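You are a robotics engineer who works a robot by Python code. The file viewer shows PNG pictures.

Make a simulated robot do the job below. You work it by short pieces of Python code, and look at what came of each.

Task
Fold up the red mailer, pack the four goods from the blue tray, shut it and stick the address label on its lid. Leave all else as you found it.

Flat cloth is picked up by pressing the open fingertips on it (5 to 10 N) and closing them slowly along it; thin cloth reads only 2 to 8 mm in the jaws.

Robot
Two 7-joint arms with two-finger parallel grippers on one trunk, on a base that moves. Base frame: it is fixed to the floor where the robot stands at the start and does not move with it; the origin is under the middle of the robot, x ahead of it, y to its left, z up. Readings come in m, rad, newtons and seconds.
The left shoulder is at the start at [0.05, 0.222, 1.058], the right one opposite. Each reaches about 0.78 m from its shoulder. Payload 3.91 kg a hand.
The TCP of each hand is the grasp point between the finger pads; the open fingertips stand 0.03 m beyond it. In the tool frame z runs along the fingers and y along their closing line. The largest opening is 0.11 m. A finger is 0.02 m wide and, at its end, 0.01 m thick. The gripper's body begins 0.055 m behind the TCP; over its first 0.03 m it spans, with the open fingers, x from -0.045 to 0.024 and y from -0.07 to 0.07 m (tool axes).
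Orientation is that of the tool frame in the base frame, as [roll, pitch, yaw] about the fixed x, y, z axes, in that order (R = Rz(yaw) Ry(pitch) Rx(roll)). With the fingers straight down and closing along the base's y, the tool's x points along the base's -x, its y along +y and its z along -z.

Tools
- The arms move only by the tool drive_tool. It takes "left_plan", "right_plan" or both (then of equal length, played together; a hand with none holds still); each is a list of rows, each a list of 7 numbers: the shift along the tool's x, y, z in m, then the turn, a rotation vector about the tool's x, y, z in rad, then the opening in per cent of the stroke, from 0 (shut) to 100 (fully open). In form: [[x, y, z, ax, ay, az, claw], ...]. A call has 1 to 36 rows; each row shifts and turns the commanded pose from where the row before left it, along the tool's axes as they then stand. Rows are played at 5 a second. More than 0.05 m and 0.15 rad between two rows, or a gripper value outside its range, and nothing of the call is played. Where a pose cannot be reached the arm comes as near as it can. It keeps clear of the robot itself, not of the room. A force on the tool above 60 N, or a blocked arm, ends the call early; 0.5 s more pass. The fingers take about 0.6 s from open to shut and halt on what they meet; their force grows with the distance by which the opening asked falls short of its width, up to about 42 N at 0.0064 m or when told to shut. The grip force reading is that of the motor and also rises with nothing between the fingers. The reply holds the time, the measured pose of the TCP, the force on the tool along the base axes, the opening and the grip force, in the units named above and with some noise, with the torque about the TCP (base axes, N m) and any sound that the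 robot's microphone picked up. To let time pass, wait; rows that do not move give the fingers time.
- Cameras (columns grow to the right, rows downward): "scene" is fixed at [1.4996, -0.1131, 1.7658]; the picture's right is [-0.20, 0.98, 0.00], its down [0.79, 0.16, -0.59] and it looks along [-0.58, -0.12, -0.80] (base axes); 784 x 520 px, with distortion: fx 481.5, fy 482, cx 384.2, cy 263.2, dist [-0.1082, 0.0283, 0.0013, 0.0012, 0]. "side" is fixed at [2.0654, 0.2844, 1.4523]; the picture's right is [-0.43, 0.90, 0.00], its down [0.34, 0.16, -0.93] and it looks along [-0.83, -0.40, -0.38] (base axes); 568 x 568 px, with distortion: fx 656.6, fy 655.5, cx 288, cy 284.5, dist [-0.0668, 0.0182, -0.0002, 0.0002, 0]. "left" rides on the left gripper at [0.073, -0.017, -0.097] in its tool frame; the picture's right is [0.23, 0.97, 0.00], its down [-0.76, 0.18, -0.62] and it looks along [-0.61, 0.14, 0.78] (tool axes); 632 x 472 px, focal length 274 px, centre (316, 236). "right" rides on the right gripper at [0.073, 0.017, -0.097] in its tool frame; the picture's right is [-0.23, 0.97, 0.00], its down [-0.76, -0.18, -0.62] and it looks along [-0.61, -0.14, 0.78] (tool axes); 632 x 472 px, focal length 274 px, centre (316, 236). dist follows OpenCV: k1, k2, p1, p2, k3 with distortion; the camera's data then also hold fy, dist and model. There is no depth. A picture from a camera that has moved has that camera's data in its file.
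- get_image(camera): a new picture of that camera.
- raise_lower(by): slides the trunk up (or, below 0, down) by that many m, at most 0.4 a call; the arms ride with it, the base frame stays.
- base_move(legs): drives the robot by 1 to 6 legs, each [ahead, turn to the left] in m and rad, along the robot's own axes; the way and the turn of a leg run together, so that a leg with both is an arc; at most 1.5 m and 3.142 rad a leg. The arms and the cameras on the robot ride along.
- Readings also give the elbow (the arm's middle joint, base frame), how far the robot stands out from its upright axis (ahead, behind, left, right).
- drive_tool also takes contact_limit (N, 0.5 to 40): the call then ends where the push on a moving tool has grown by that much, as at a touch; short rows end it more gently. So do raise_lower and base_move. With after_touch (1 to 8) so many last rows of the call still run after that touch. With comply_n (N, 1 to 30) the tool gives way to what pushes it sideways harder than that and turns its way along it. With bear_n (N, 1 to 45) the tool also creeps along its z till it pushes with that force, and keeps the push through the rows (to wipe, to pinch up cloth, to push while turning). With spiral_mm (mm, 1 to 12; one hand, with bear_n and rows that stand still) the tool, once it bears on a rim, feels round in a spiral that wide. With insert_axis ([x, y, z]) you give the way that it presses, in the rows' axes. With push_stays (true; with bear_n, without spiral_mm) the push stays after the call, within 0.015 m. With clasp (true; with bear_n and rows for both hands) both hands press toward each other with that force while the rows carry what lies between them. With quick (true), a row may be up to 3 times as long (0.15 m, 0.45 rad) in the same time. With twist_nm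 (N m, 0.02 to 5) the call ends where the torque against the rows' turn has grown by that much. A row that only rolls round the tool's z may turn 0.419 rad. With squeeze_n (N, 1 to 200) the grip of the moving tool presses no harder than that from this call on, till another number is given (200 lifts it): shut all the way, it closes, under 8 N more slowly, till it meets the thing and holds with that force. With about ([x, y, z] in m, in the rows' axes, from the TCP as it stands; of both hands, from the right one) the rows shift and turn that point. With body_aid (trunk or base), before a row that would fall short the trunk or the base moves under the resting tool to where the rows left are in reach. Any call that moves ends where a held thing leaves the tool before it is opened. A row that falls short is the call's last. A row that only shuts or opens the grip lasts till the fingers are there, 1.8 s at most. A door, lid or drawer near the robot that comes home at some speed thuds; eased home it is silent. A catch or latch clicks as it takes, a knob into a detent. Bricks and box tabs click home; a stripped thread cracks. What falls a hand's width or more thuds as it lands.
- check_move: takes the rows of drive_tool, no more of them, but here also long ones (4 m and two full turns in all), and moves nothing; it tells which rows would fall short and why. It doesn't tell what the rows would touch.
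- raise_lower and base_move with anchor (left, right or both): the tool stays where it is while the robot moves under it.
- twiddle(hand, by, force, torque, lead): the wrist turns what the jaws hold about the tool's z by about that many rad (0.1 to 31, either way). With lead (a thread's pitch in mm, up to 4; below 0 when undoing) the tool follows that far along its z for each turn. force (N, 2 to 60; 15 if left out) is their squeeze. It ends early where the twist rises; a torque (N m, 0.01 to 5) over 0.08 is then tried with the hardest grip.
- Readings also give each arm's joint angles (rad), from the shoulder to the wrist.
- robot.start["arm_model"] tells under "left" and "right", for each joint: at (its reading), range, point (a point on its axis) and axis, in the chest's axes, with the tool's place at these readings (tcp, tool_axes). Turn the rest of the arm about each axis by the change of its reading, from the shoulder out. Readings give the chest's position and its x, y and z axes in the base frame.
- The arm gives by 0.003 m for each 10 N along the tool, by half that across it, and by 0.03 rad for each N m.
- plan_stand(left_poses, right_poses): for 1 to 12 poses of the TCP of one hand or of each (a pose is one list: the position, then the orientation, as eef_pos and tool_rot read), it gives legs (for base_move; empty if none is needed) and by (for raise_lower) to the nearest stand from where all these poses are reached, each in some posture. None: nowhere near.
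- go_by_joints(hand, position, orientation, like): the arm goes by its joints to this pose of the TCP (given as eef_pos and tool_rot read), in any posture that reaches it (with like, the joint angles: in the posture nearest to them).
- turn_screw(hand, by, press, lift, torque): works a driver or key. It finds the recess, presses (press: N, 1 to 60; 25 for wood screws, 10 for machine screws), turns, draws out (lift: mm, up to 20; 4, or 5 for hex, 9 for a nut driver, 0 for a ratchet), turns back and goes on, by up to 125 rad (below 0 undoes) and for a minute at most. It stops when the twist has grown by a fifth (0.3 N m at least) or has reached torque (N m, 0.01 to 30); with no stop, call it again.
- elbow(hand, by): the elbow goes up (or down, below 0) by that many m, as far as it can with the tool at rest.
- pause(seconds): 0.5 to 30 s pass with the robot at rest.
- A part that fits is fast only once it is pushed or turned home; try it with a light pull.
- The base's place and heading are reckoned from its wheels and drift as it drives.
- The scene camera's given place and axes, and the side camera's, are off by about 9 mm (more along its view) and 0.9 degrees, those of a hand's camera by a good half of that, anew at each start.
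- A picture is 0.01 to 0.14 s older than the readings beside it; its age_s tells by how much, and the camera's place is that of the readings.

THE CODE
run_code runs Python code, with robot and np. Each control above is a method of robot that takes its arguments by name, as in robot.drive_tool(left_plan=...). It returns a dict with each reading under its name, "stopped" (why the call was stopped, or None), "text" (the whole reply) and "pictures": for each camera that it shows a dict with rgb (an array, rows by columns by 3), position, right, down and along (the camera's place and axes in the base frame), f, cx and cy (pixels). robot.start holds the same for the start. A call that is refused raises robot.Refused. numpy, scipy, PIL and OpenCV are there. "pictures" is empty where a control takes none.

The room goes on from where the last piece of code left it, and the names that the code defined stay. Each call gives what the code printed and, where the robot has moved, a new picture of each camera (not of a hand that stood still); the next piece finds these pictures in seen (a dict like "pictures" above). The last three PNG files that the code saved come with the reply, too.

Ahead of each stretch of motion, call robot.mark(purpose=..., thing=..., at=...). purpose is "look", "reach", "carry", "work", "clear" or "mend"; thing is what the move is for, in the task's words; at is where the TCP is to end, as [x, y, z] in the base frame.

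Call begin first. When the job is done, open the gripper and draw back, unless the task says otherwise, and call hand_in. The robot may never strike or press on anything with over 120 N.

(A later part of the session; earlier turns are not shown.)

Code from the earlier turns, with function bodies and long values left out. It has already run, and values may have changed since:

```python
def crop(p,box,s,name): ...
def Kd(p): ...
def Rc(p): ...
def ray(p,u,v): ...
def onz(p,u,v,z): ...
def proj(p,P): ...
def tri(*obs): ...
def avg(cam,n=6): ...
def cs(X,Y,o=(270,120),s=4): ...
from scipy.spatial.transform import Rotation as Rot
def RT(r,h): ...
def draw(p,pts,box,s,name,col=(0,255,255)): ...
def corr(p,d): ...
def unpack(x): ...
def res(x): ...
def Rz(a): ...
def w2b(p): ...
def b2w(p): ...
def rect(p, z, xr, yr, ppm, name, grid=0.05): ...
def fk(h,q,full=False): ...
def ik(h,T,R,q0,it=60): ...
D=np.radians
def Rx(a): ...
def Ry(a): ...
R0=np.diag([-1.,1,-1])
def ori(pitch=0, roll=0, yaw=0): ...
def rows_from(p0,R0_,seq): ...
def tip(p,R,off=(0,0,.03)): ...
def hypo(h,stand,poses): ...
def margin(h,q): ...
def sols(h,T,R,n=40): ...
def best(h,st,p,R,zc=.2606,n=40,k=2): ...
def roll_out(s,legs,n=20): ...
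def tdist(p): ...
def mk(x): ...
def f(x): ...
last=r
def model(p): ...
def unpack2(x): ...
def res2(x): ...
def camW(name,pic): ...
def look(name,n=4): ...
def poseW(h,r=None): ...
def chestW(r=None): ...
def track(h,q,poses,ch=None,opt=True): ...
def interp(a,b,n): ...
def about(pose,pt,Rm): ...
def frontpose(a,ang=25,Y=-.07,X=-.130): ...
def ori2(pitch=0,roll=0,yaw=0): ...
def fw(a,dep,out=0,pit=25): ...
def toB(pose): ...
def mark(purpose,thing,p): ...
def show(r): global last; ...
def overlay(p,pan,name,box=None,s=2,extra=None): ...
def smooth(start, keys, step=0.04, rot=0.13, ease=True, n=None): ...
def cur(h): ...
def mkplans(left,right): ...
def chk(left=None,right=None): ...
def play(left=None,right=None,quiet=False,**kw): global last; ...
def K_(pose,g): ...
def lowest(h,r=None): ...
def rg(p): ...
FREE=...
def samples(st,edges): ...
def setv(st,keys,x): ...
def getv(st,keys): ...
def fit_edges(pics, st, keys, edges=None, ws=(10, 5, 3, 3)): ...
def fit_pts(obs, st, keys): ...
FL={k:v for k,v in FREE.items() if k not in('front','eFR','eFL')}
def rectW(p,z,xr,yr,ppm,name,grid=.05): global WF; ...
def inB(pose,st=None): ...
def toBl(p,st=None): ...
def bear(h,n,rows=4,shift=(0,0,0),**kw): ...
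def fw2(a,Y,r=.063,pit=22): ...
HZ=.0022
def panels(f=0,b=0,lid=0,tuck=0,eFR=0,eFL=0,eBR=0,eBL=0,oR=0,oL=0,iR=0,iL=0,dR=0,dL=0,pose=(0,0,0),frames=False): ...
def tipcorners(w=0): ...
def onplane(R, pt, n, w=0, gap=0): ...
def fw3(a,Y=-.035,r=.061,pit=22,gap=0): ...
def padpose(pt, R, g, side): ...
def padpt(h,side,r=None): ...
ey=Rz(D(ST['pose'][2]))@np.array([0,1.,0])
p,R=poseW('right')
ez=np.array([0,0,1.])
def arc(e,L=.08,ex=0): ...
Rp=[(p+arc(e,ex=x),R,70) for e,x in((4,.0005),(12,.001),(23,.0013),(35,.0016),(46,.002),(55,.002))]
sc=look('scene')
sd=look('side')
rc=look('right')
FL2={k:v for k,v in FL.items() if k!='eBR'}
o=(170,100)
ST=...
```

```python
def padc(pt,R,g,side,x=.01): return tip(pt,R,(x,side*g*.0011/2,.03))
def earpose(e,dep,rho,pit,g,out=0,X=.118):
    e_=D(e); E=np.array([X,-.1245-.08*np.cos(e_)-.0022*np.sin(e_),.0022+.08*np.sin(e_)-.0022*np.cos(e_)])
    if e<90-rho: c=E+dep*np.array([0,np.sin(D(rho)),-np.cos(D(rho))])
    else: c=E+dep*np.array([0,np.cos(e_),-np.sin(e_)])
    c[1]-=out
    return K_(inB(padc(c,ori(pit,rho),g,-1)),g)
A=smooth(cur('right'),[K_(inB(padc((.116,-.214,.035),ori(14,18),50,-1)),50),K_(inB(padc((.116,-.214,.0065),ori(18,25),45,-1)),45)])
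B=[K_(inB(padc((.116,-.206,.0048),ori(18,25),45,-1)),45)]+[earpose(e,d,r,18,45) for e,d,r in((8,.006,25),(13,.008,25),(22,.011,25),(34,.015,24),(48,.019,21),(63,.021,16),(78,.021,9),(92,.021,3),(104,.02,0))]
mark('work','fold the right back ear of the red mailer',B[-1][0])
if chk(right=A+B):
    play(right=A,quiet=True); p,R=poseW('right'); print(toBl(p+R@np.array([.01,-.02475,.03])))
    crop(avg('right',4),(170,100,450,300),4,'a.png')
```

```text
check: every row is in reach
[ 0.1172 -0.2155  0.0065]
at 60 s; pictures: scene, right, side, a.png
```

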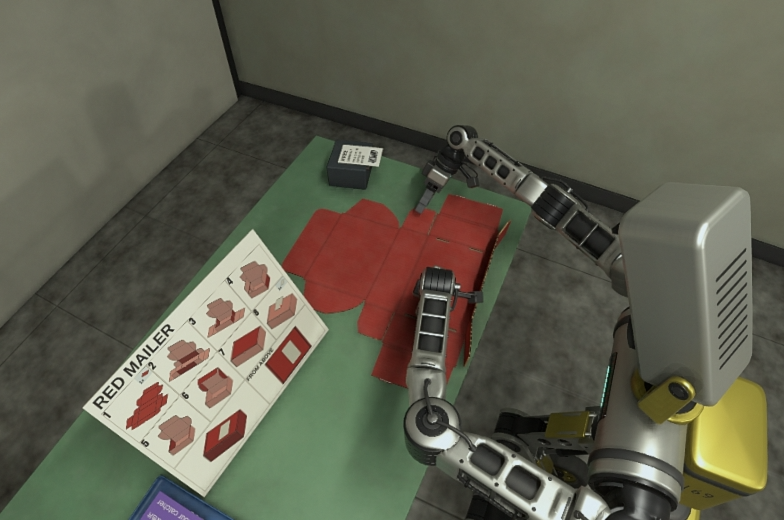

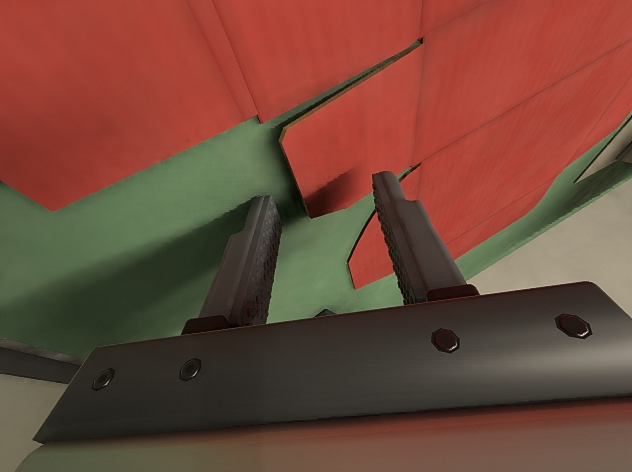

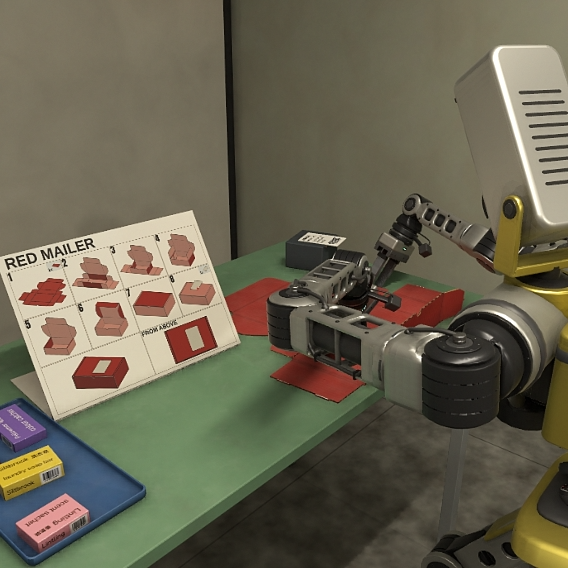

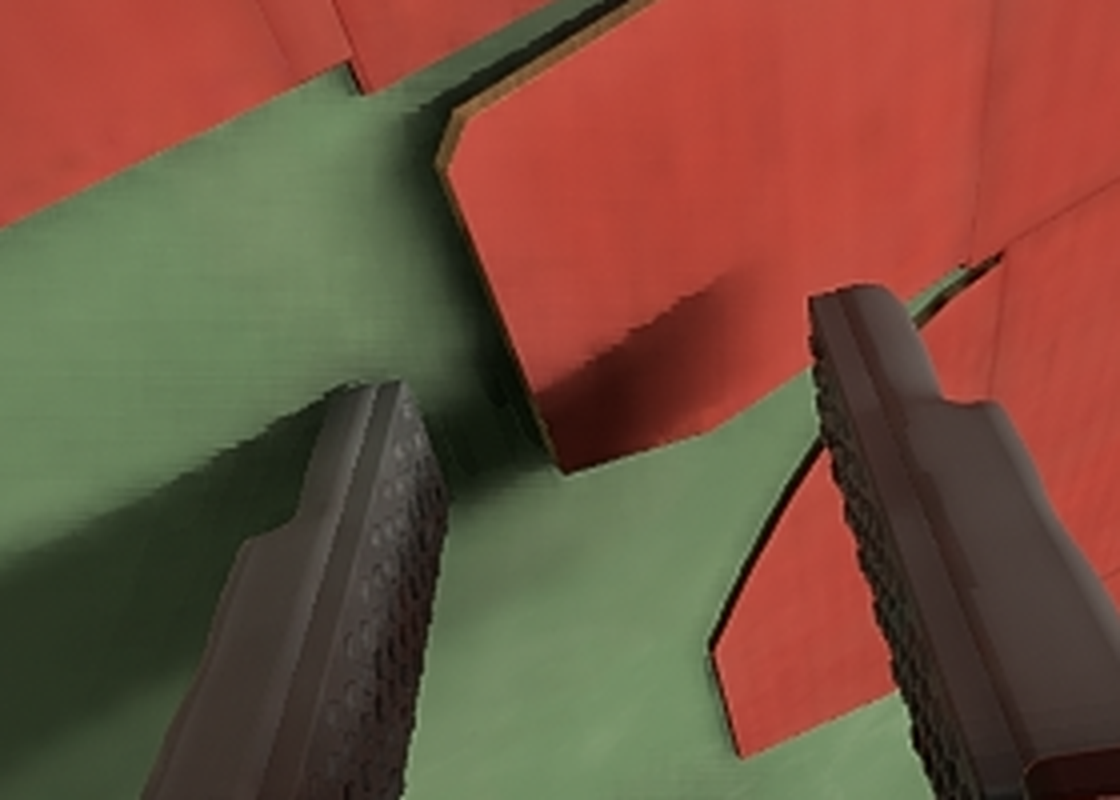

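```python
B=[K_(inB(padc((.116,-.210,.0035),ori(18,25),45,-1)),45),K_(inB(padc((.116,-.2035,.0035),ori(18,25),45,-1)),45)]+[earpose(e,d,r,18,45) for e,d,r in((8,.0075,25),(13,.010,25),(22,.013,25),(34,.016,24),(48,.019,21),(63,.021,16),(78,.021,9),(92,.021,3),(104,.02,0))]
play(right=B)
rc=look('right'); overlay(rc,panels(**{**ST,'eBR':104}),'a.png')
```

```text
t 62.6 stopped: None
left tcp [0.0077 0.0533 0.0315] tip [0.0113 0.0421 0.0039] F [ 1.9  5.5 26.7] T [ 0.01  0.09 -0.02] open 0.0003 grip 32.6 q [ 1.47 -0.13 -1.61  1.18 -1.66  1.1  -1.8 ]
right tcp [ 0.1343 -0.1072  0.0916] tip [ 0.1435 -0.1063  0.0631] F [ 0.6 -0.8  0. ] T [-0.03  0.    0.02] open 0.0492 grip 0.4 q [ 1.14  0.8  -0.79  1.35  1.07 -1.63  0.29]
  >> right joints allow a turn about the tool's z of: [3.491, -3.316]
at 63 s; pictures: scene, right, side, a.png
```

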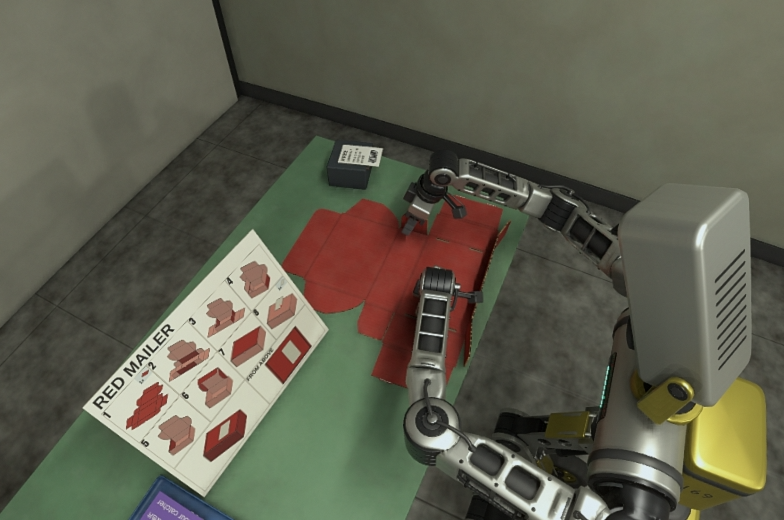

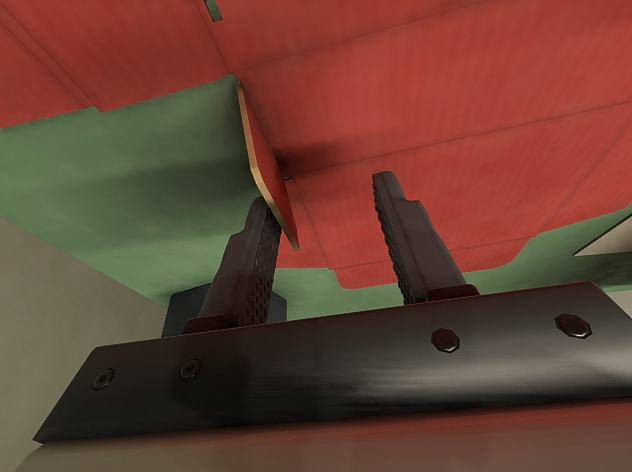

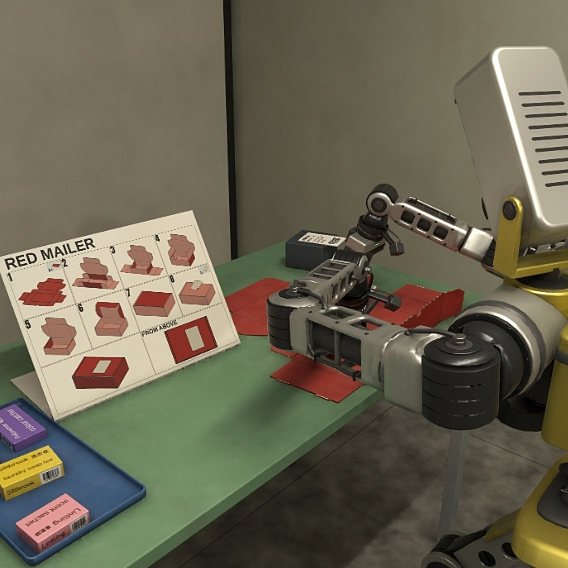

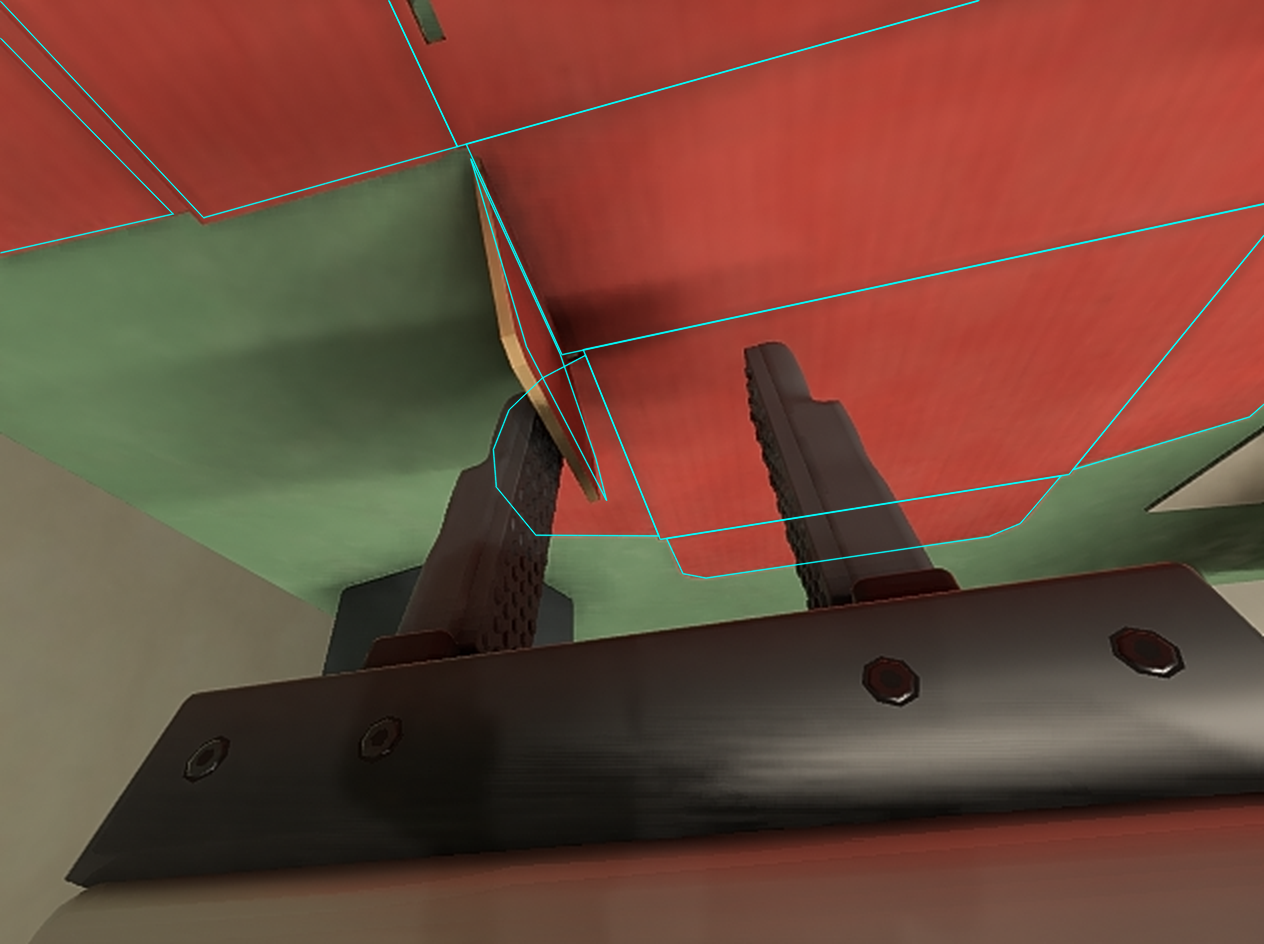

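```python
C=[earpose(e,.018,0,p,45) for e,p in((116,17),(128,15),(137,13),(143,12))]
play(right=C+[C[-1]]*3,contact_limit=8)
rc=look('right'); overlay(rc,panels(**{**ST,'eBR':143}),'a.png',(130,40,480,330),3)
```

```text
t 65.1 stopped: None
left tcp [0.0076 0.0533 0.0315] tip [0.0112 0.0421 0.0039] F [ 3.2  5.5 26.1] T [0.01 0.09 0.01] open 0.0003 grip 31.9 q [ 1.47 -0.13 -1.61  1.18 -1.66  1.1  -1.8 ]
right tcp [ 0.1349 -0.0664  0.0724] tip [ 0.1411 -0.0657  0.0431] F [-0.2 -0.4  0.2] T [-0.04 -0.03 -0.01] open 0.0492 grip 0.5 q [ 1.16  0.69 -0.84  1.28  1.05 -1.7   0.33]
  >> right joints allow a turn about the tool's z of: [3.316, -3.316]
at 65 s; pictures: scene, right, side, a.png
```

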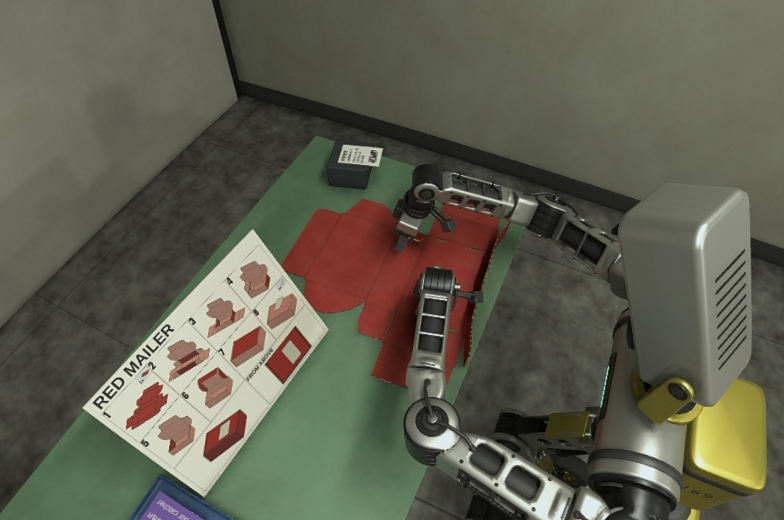

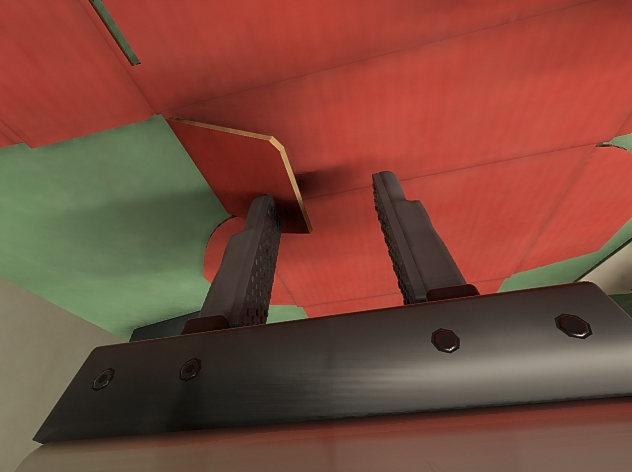

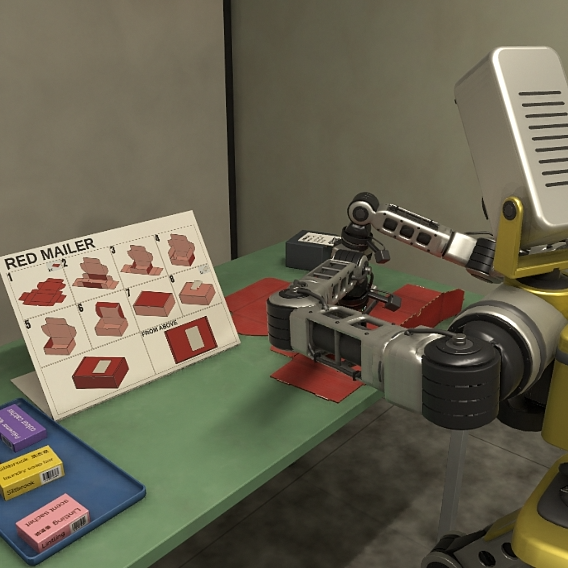

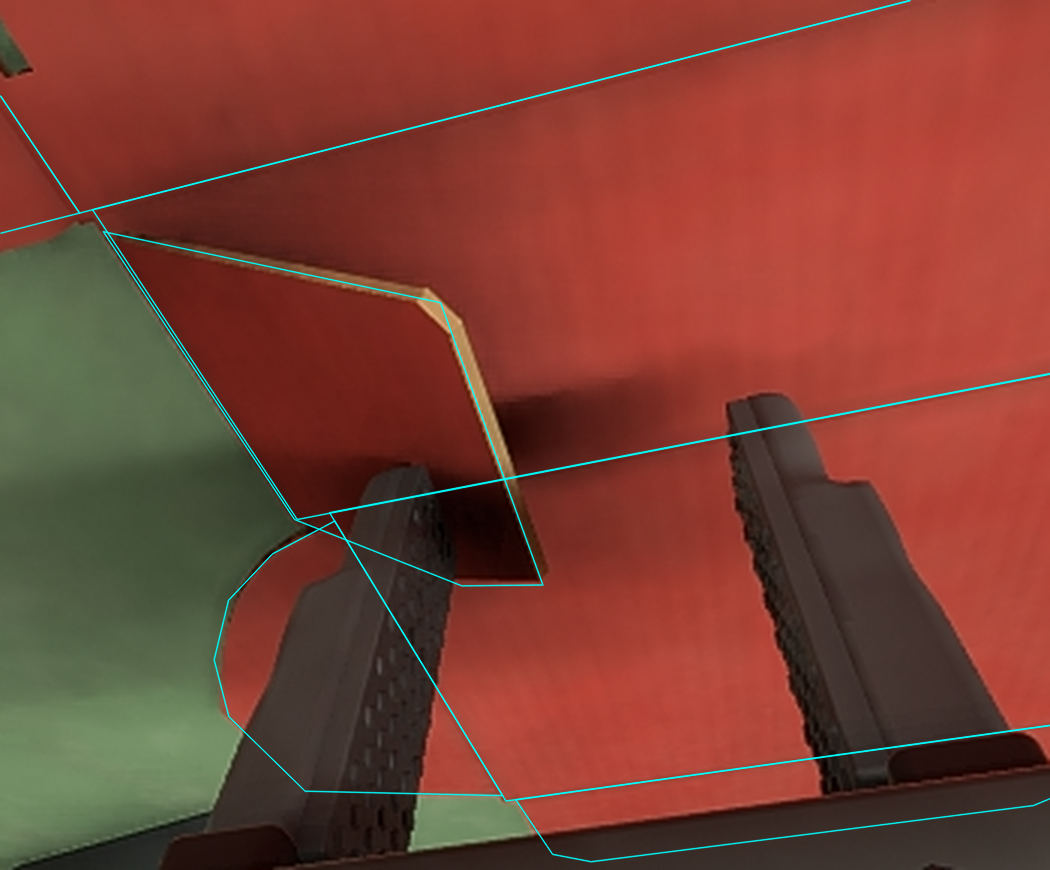

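```python
pin=K_(inB(tip((.129,-.1256,.052),ori(5,0))),45)
Rp=[earpose(e,.018,0,p,45,X=x) for e,p,x in((136,11,.118),(120,9,.119),(103,7,.119))]
Rp+=smooth(Rp[-1],[pin],n=3,ease=False)
mark('reach','right back ear of the red mailer',pin[0])
if chk(right=Rp):
    play(right=Rp+[pin])
    rc=look('right'); overlay(rc,panels(**{**ST,'eBR':90}),'a.png',(130,40,480,330),3)
```

```text
check: every row is in reach
t 66.7 stopped: None
left tcp [0.0077 0.0532 0.0315] tip [0.0112 0.042  0.0039] F [ 2.7  5.1 25.5] T [ 0.    0.07 -0.03] open 0.0003 grip 32.6 q [ 1.47 -0.13 -1.61  1.18 -1.66  1.1  -1.8 ]
right tcp [ 0.1469 -0.1433  0.084 ] tip [ 0.1496 -0.143   0.0542] F [-0.1  0.5  0.6] T [-0.02  0.04 -0.02] open 0.0491 grip 0.3 q [ 1.29  0.67 -0.86  0.92  1.05 -1.75  0.04]
  >> right joints allow a turn about the tool's z of: [3.142, -2.967]
at 67 s; pictures: scene, right, side, a.png
```

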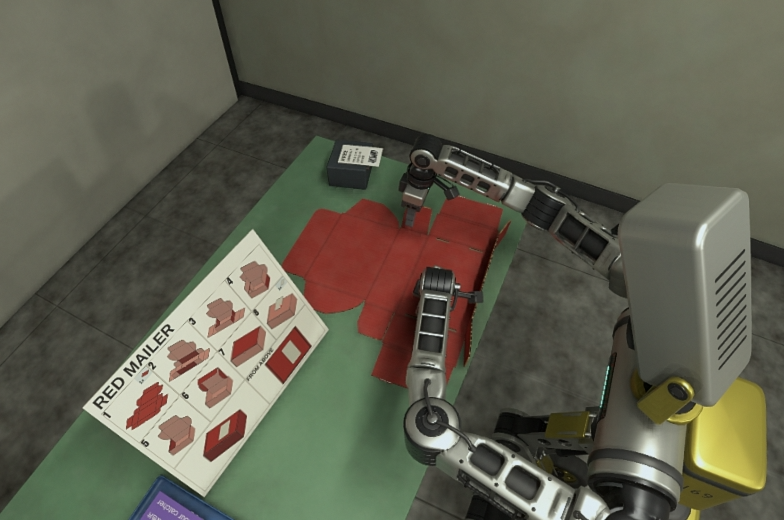

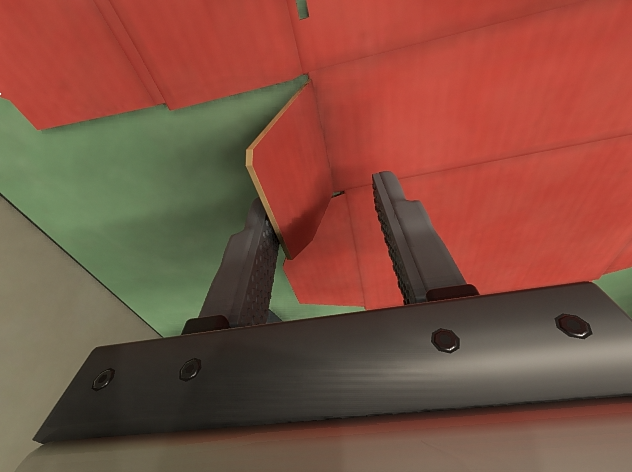

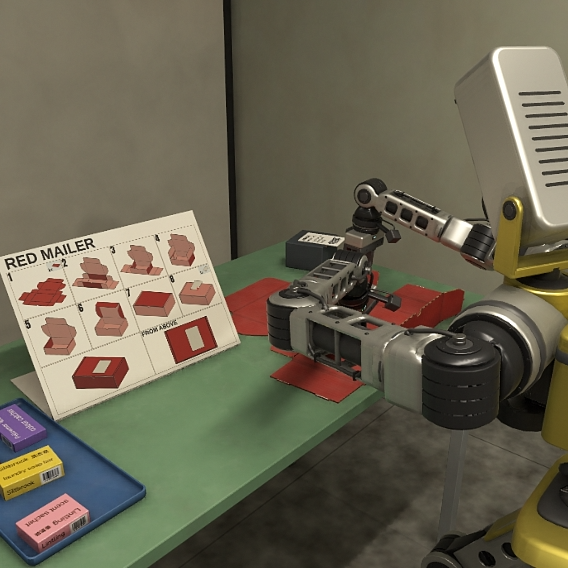

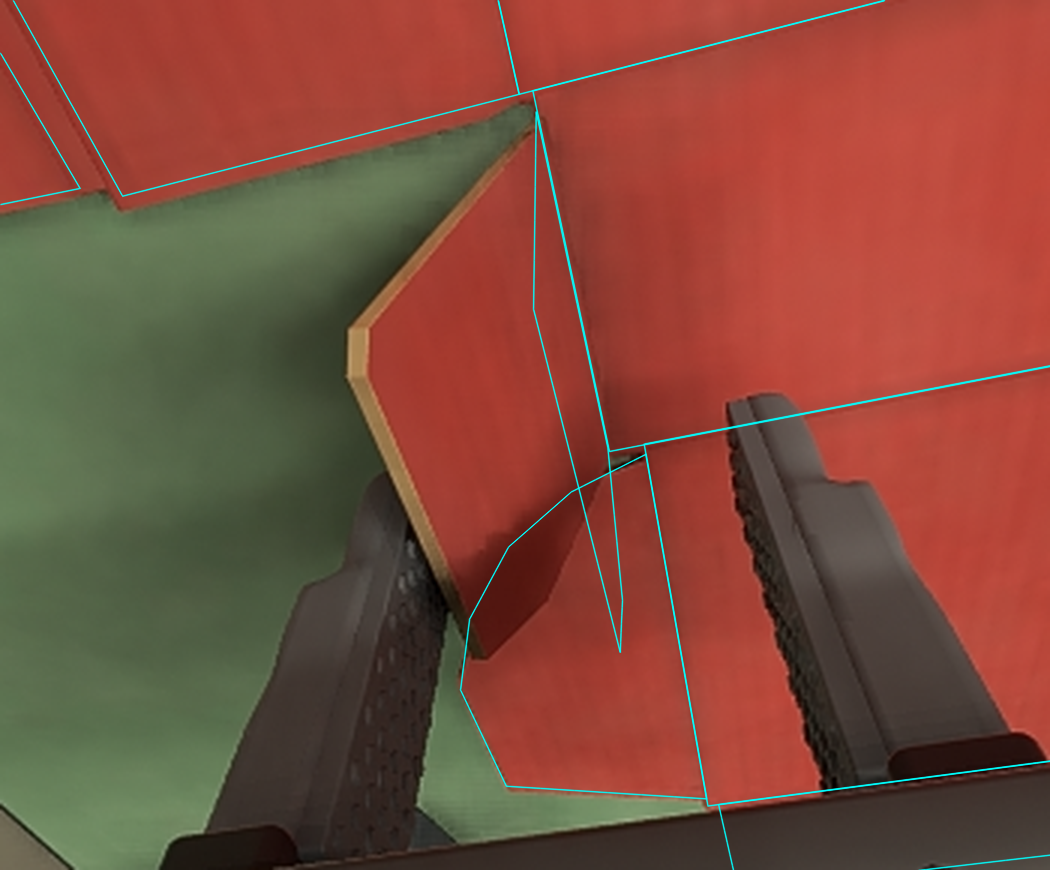

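```python
p,R=poseW('right')
mark('work','fold up the back wall of the red mailer',inB((np.array([.015,-.1256,.063]),R))[0])
play(right=[(p,R,0)],squeeze_n=8,quiet=True); print(last['right_opening'],last['right_grasp_force'],last['right_wrist_force'])
p,R=poseW('right'); piv=toBl(p+R[:,2]*.015); print(piv)
BC=np.array([.084,0,HZ])
def bw(a):
    q=BC+Ry(D(-a))@(piv-BC); return K_(inB(tip(q,ori(5+15*a/88,0),(0,0,.015))),0)
Rp=[bw(a) for a in(3,9,17,26,35,44)]
if chk(right=Rp+[bw(a) for a in (55,66,77,88)]):
    play(right=Rp)
    sc=look('scene');sd=look('side');rc=look('right')
    ST=fit_edges([sc,sd],ST,['x','y','yaw'],{k:FREE[k] for k in('oR','iR','oL','iL')})
    overlay(sc,panels(**{**ST,'eBR':90,'b':44,'lid':-5}),'a.png',(270,150,600,430),4)
```

```text
0.0028 9.3 [2.4, 0.3, -0.2]
[ 0.1272 -0.125   0.0698]
check: every row is in reach
t 71.7 stopped: None
left tcp [0.0015 0.0509 0.032 ] tip [0.0047 0.0395 0.0045] F [-8.9  2.7 27.1] T [-0.03  0.31 -0.18] open 0.0003 grip 32.7 q [ 1.46 -0.12 -1.61  1.2  -1.65  1.1  -1.8 ]
right tcp [ 0.0872 -0.1509  0.0945] tip [ 0.0944 -0.151   0.0654] F [ 8.9 -4.6  1.6] T [-0.31 -0.36 -0.27] open 0.0059 grip 10.2 q [ 1.08  0.96 -0.76  1.48  1.15 -1.7   0.28]
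  >> right joints allow a turn about the tool's z of: [2.967, -3.316]
fit {'x': -7.0, 'y': -30.82, 'yaw': -0.8} n [39, 43] med 0.38
at 72 s; pictures: scene, right, left, side, a.png
```

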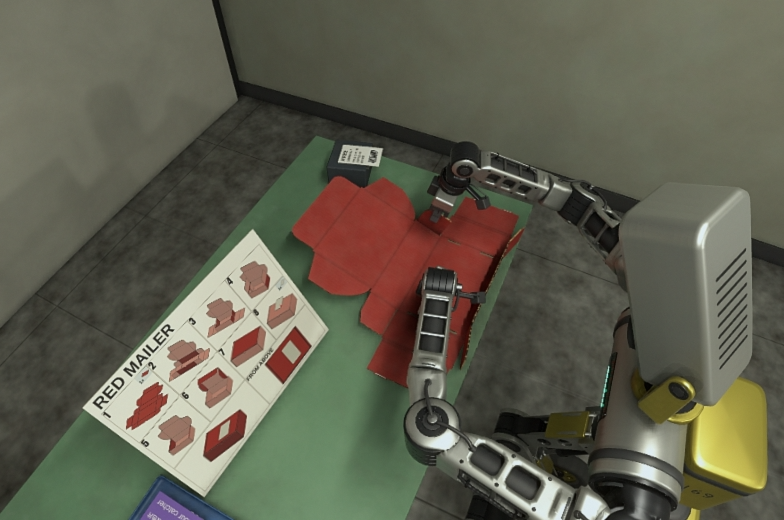

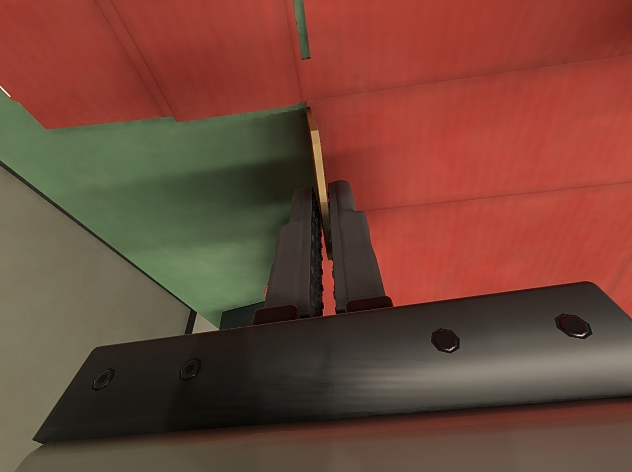

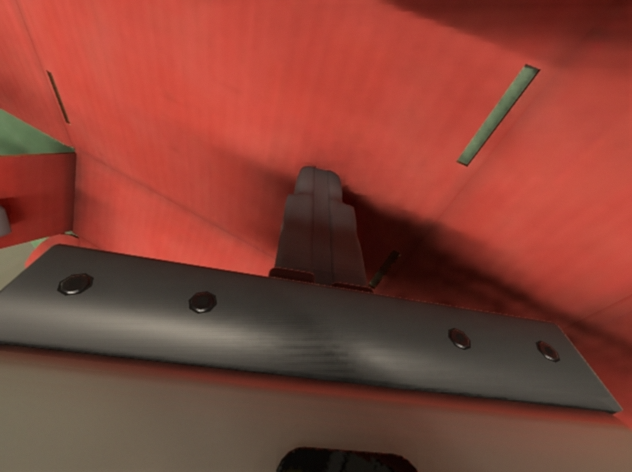

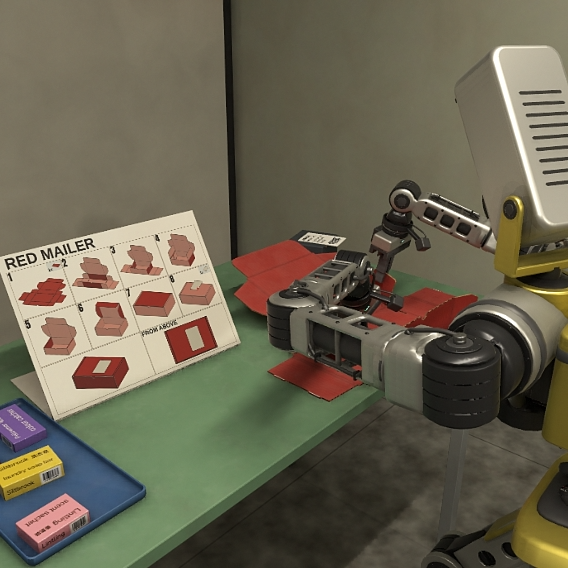

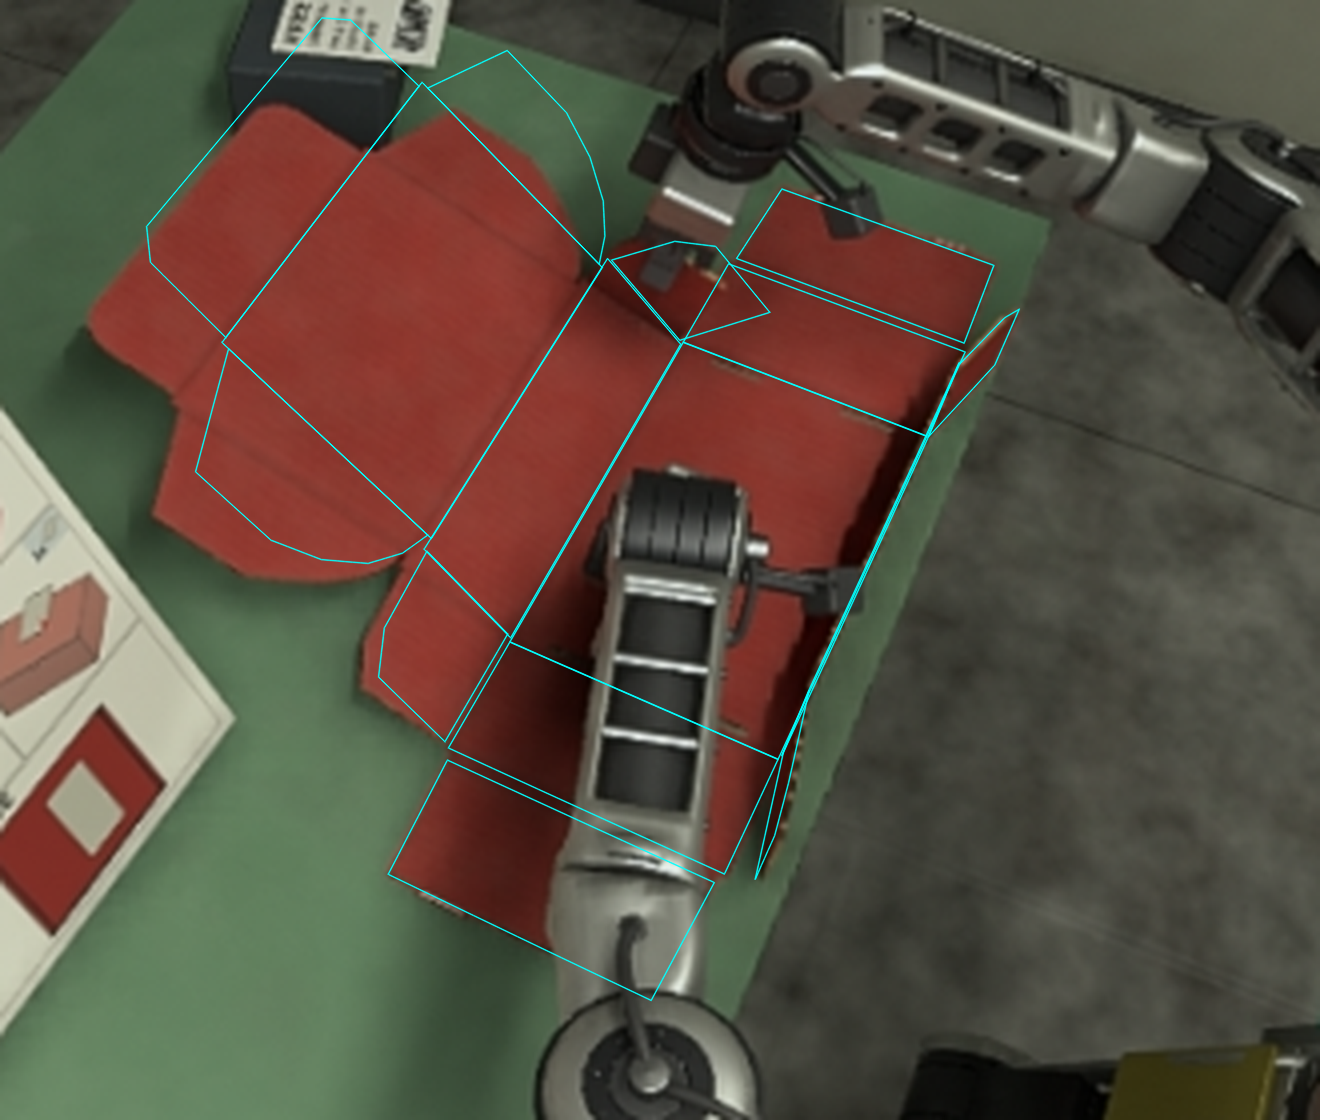

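```python
lc=look('left')
ST.update(b=25,lid=-5,eBR=92)
ST=fit_edges([sc,sd,rc],ST,['x','y','yaw','b','lid'],{k:FREE[k] for k in('oR','iR','oL','iL','tuck','dL','dR','eBL')})
overlay(sc,panels(**ST),'a.png',(270,150,600,430),4); overlay(rc,panels(**ST),'b.png'); overlay(lc,panels(**ST),'c.png')
for h in('left','right'):
    p,R=poseW(h); print(h,toBl(p+R[:,2]*.03),np.degrees(Rot.from_matrix(Rz(-D(ST['pose'][2]))@R@R0.T).as_euler('ZYX')))
```

```text
fit {'x': -6.49, 'y': -31.0, 'yaw': -0.62, 'b': 22.95, 'lid': -5.24} n [111, 61, 11] med 0.33
left [0.0104 0.0706 0.0045] [  4.5416  -4.8128 -22.7804]
right [ 0.1022 -0.1189  0.0654] [  5.3438 -13.8083  -1.1799]
at 72 s; pictures: a.png, b.png, c.png
```

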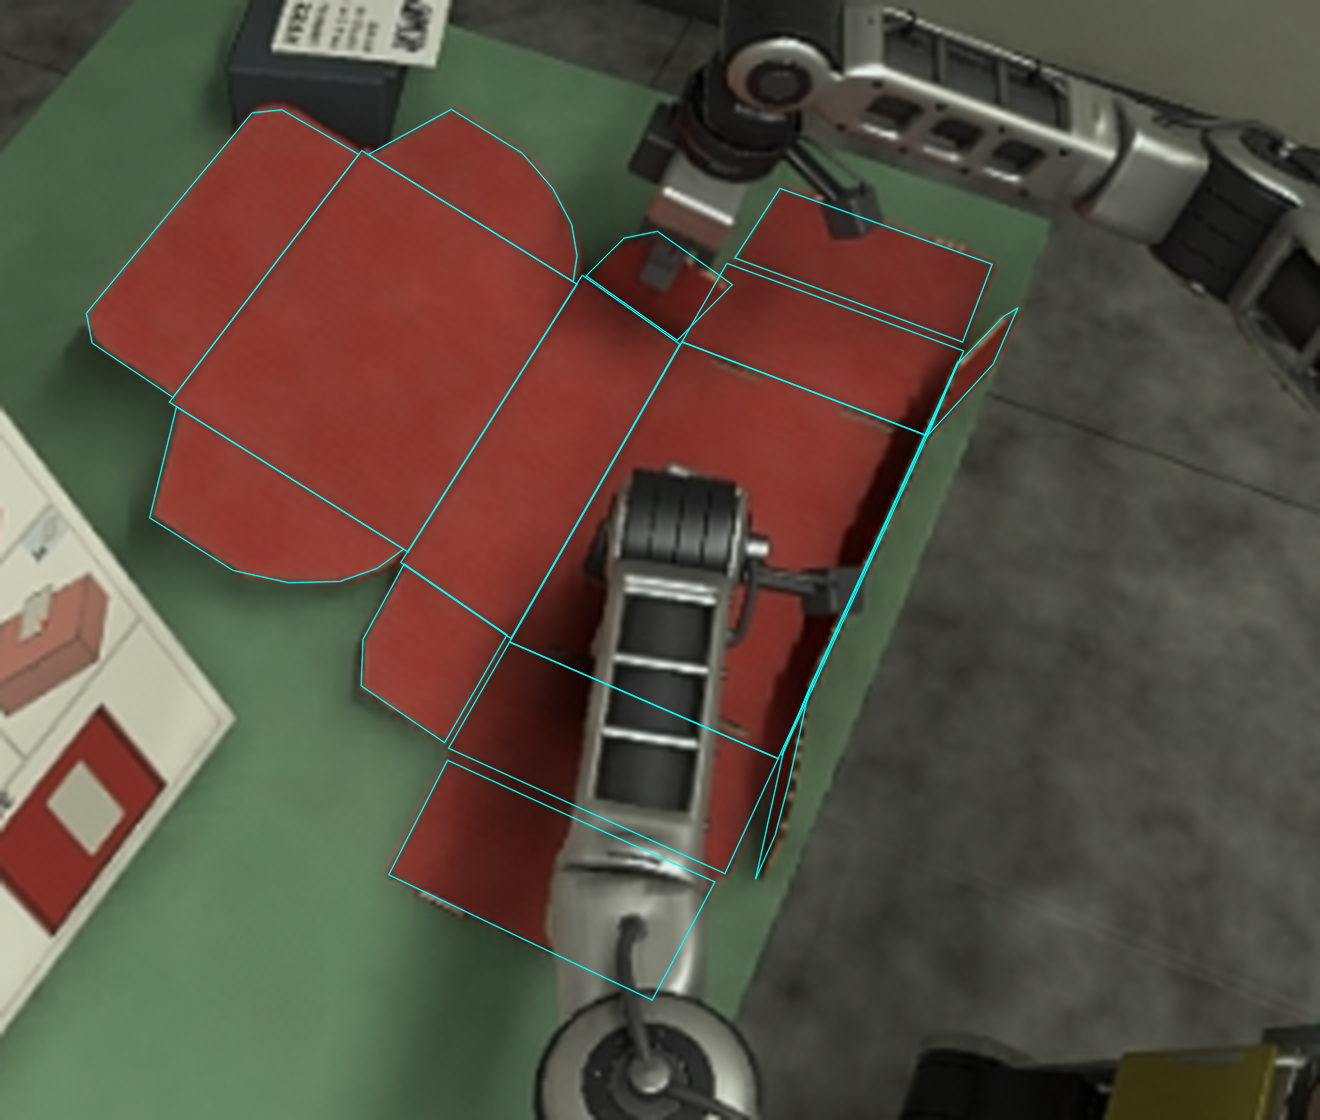

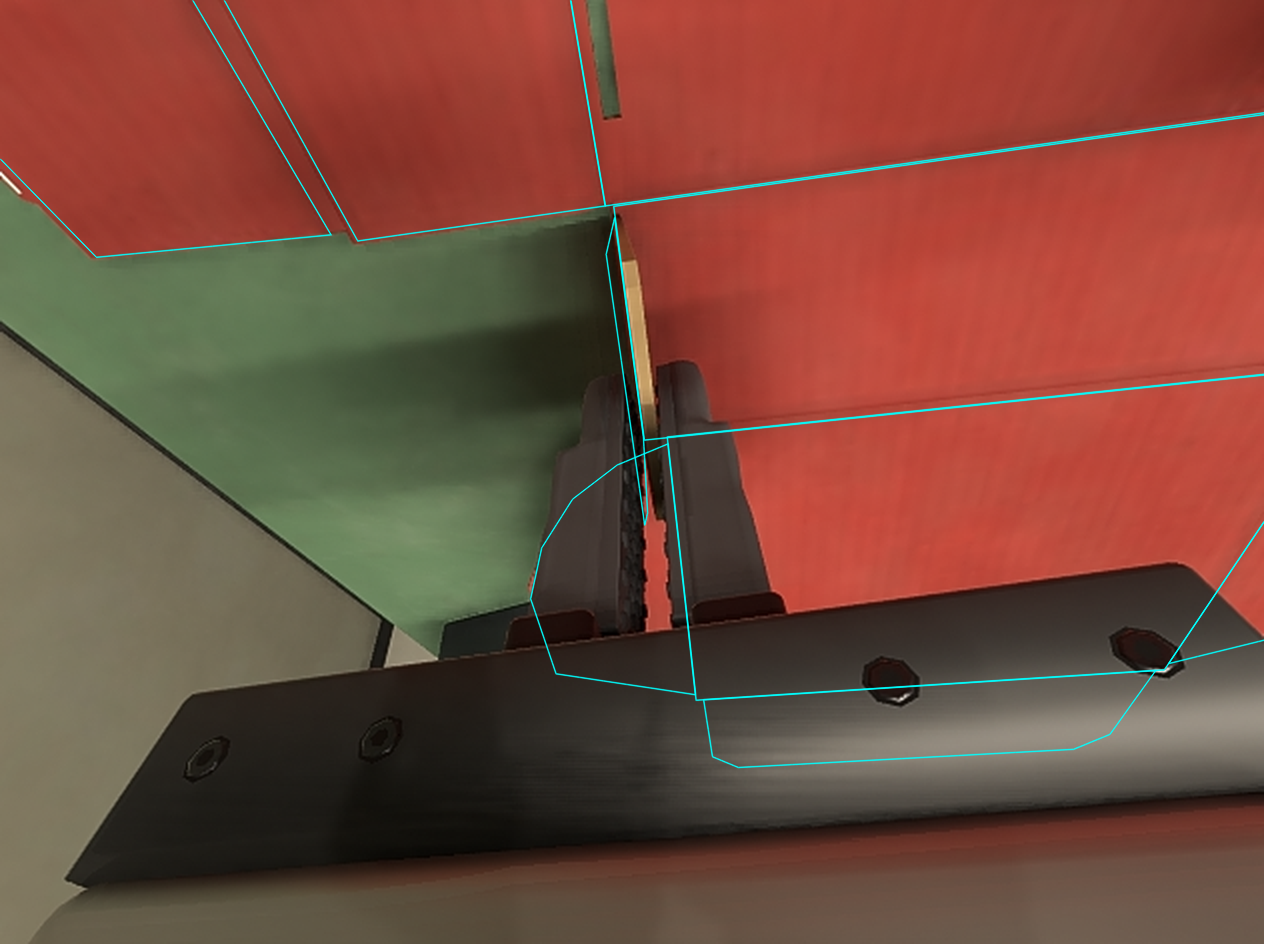

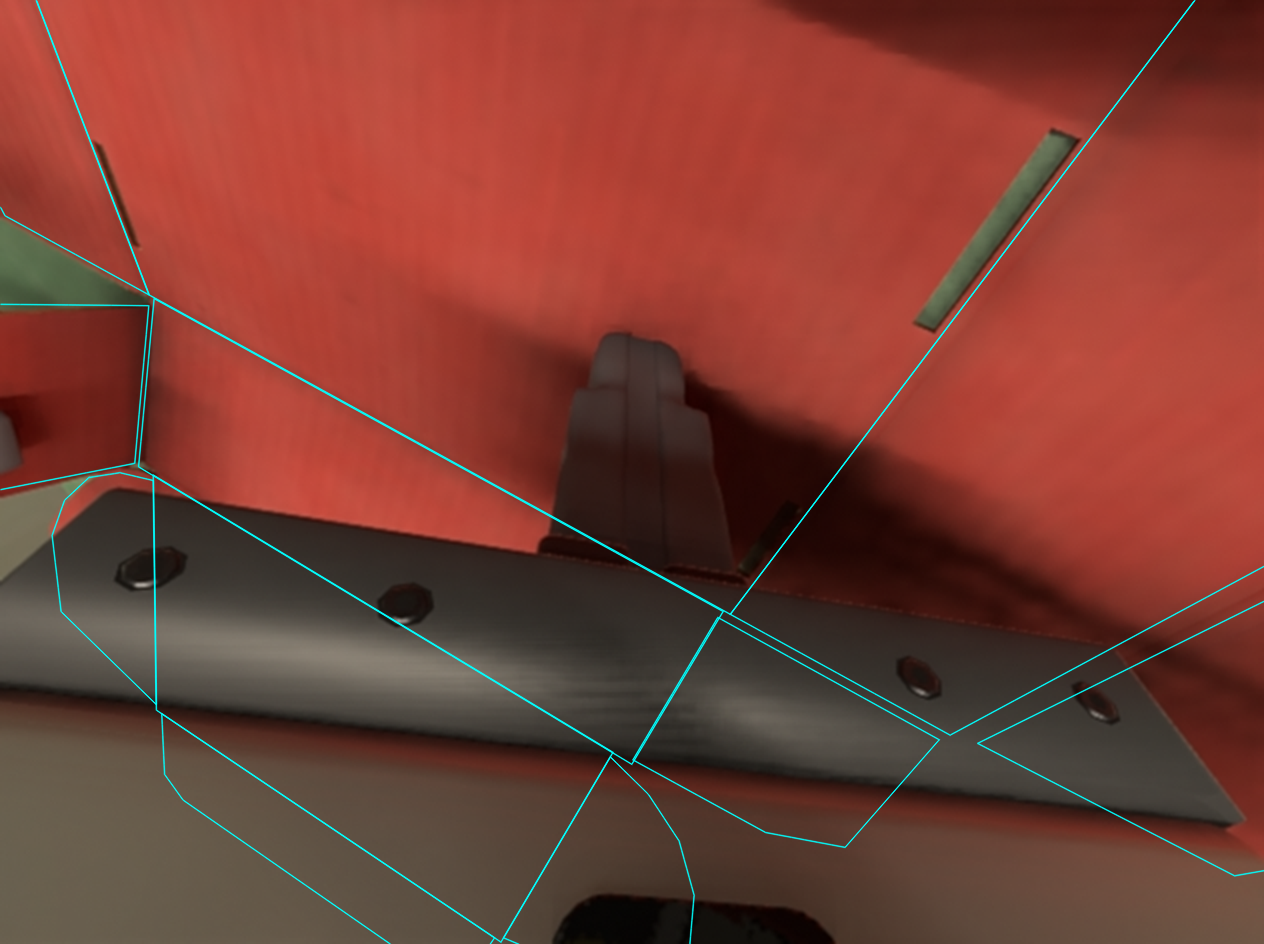

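```python
pL,RL=poseW('left'); tL=pL+RL[:,2]*.03
RLn=ori(12,0,3)
Lp=smooth(cur('left'),[K_(tip(tL+[0,0,-.0012],RLn),0)],n=4,ease=False)
Lp+=[(Lp[-1][0],RLn,g) for g in(30,60,80,80)]
pR,RR=poseW('right'); pv=toBl(pR+RR[:,2]*.015); pv[1]=-.1235
Rp=smooth(cur('right'),[K_(inB(tip(pv,ori(18,0,1),(0,0,.015))),0)],n=3,ease=False)
mark('mend','hold on the floor panel of the red mailer',Lp[-1][0])
if chk(Lp,Rp):
    play(Lp,Rp); show(bear('left',34,3))
    sc=look('scene');sd=look('side');rc=look('right')
    EB={k:FREE[k] for k in('oR','iR','oL','iL','tuck','dL','dR','eBL')}
    ST=fit_edges([sc,sd,rc],ST,['x','y','yaw','b','lid'],EB)
    for h in('left','right'):
        p,R=poseW(h); print(h,toBl(p+R[:,2]*.03),np.degrees(Rot.from_matrix(Rz(-D(ST['pose'][2]))@R@R0.T).as_euler('ZYX')))
```

```text
check: every row is in reach
t 74.2 stopped: None
left tcp [-0.0013  0.0355  0.0367] tip [0.0051 0.0356 0.0074] F [  3.5 -15.9  33.3] T [ 0.93  0.05 -0.03] open 0.0861 grip 0.1 q [ 1.44 -0.44 -1.54  0.86 -1.92  1.5  -1.82]
right tcp [ 0.0827 -0.1506  0.0888] tip [ 0.091  -0.1497  0.06  ] F [-1.8  6.5 -7.9] T [ 0.4   0.16 -0.05] open 0.0123 grip 10.6 q [ 1.01  1.   -0.72  1.53  1.17 -1.64  0.35]
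  >> left joints allow a turn about the tool's z of: [1.222, -4.712]
  >> right joints allow a turn about the tool's z of: [2.967, -3.316]
t 74.9 stopped: None
left tcp [-0.0013  0.0355  0.0366] tip [0.0051 0.0356 0.0073] F [  3.6 -15.4  34. ] T [ 0.96  0.11 -0.06] open 0.0861 grip 0.1 q [ 1.44 -0.44 -1.54  0.86 -1.92  1.5  -1.82]
right tcp [ 0.0827 -0.1507  0.0888] tip [ 0.091  -0.1498  0.06  ] F [-0.6  7.7 -6.6] T [ 0.41  0.13 -0.04] open 0.0123 grip 10.0 q [ 1.01  1.   -0.72  1.53  1.17 -1.64  0.35]
  >> left joints allow a turn about the tool's z of: [1.222, -4.712]
fit {'x': -10.81, 'y': 6.93, 'yaw': -3.95, 'b': 7.92, 'lid': 25.59} n [66, 52, 13] med 0.41
left [0.0139 0.0297 0.0073] [  6.8943 -12.3759  -0.435 ]
right [ 0.1123 -0.1493  0.06  ] [  4.7744 -16.1001   1.5809]
at 75 s; pictures: scene, right, left, side
```

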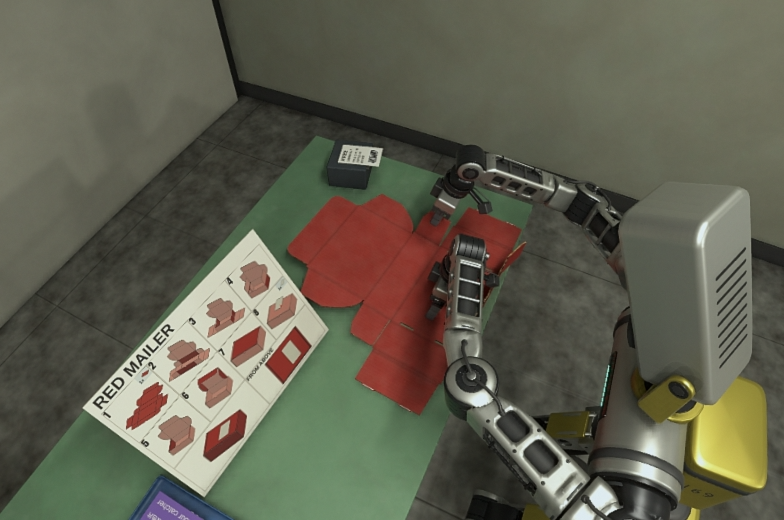

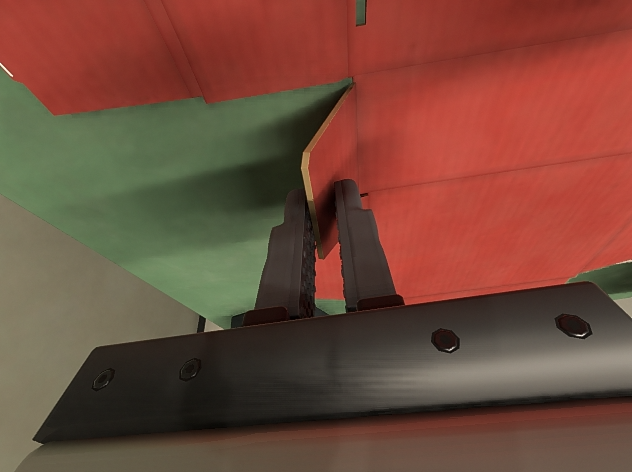

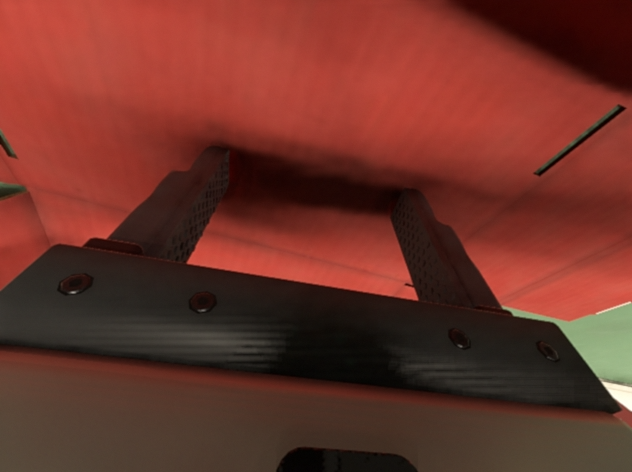

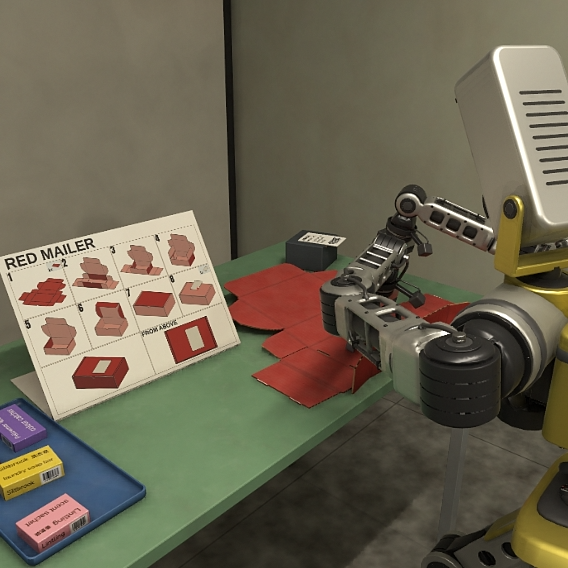

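```python
lc=look('left')
ST.update(b=12,lid=-5,eBR=70,pose=(-.01,.007,-3))
ST=fit_edges([sc,sd,rc],ST,['x','y','yaw'],{k:FREE[k] for k in('oR','iR','oL','iL')})
ST=fit_pts([(sc,'dL',5,(302,293)),(sc,'tuck',5,(306,264)),(sc,'dR',5,(386,194)),(sd,'dL',5,(225,313)),(sd,'back',2,(291,328))],ST,['b','lid'])
overlay(sc,panels(**ST),'a.png',(270,150,600,430),4); overlay(rc,panels(**ST),'b.png'); overlay(sd,panels(**ST),'c.png',(200,200,520,430),4)
```

```text
fit {'x': -10.73, 'y': 6.82, 'yaw': -3.97} n [43, 39, 13] med 0.41
fit {'b': 12.4, 'lid': -7.4} [-3.1  0.3  0.6  1.1 -5.2 -0.1 -3.4 -0.9 -8.4 -0.3]
at 75 s; pictures: a.png, b.png, c.png
```

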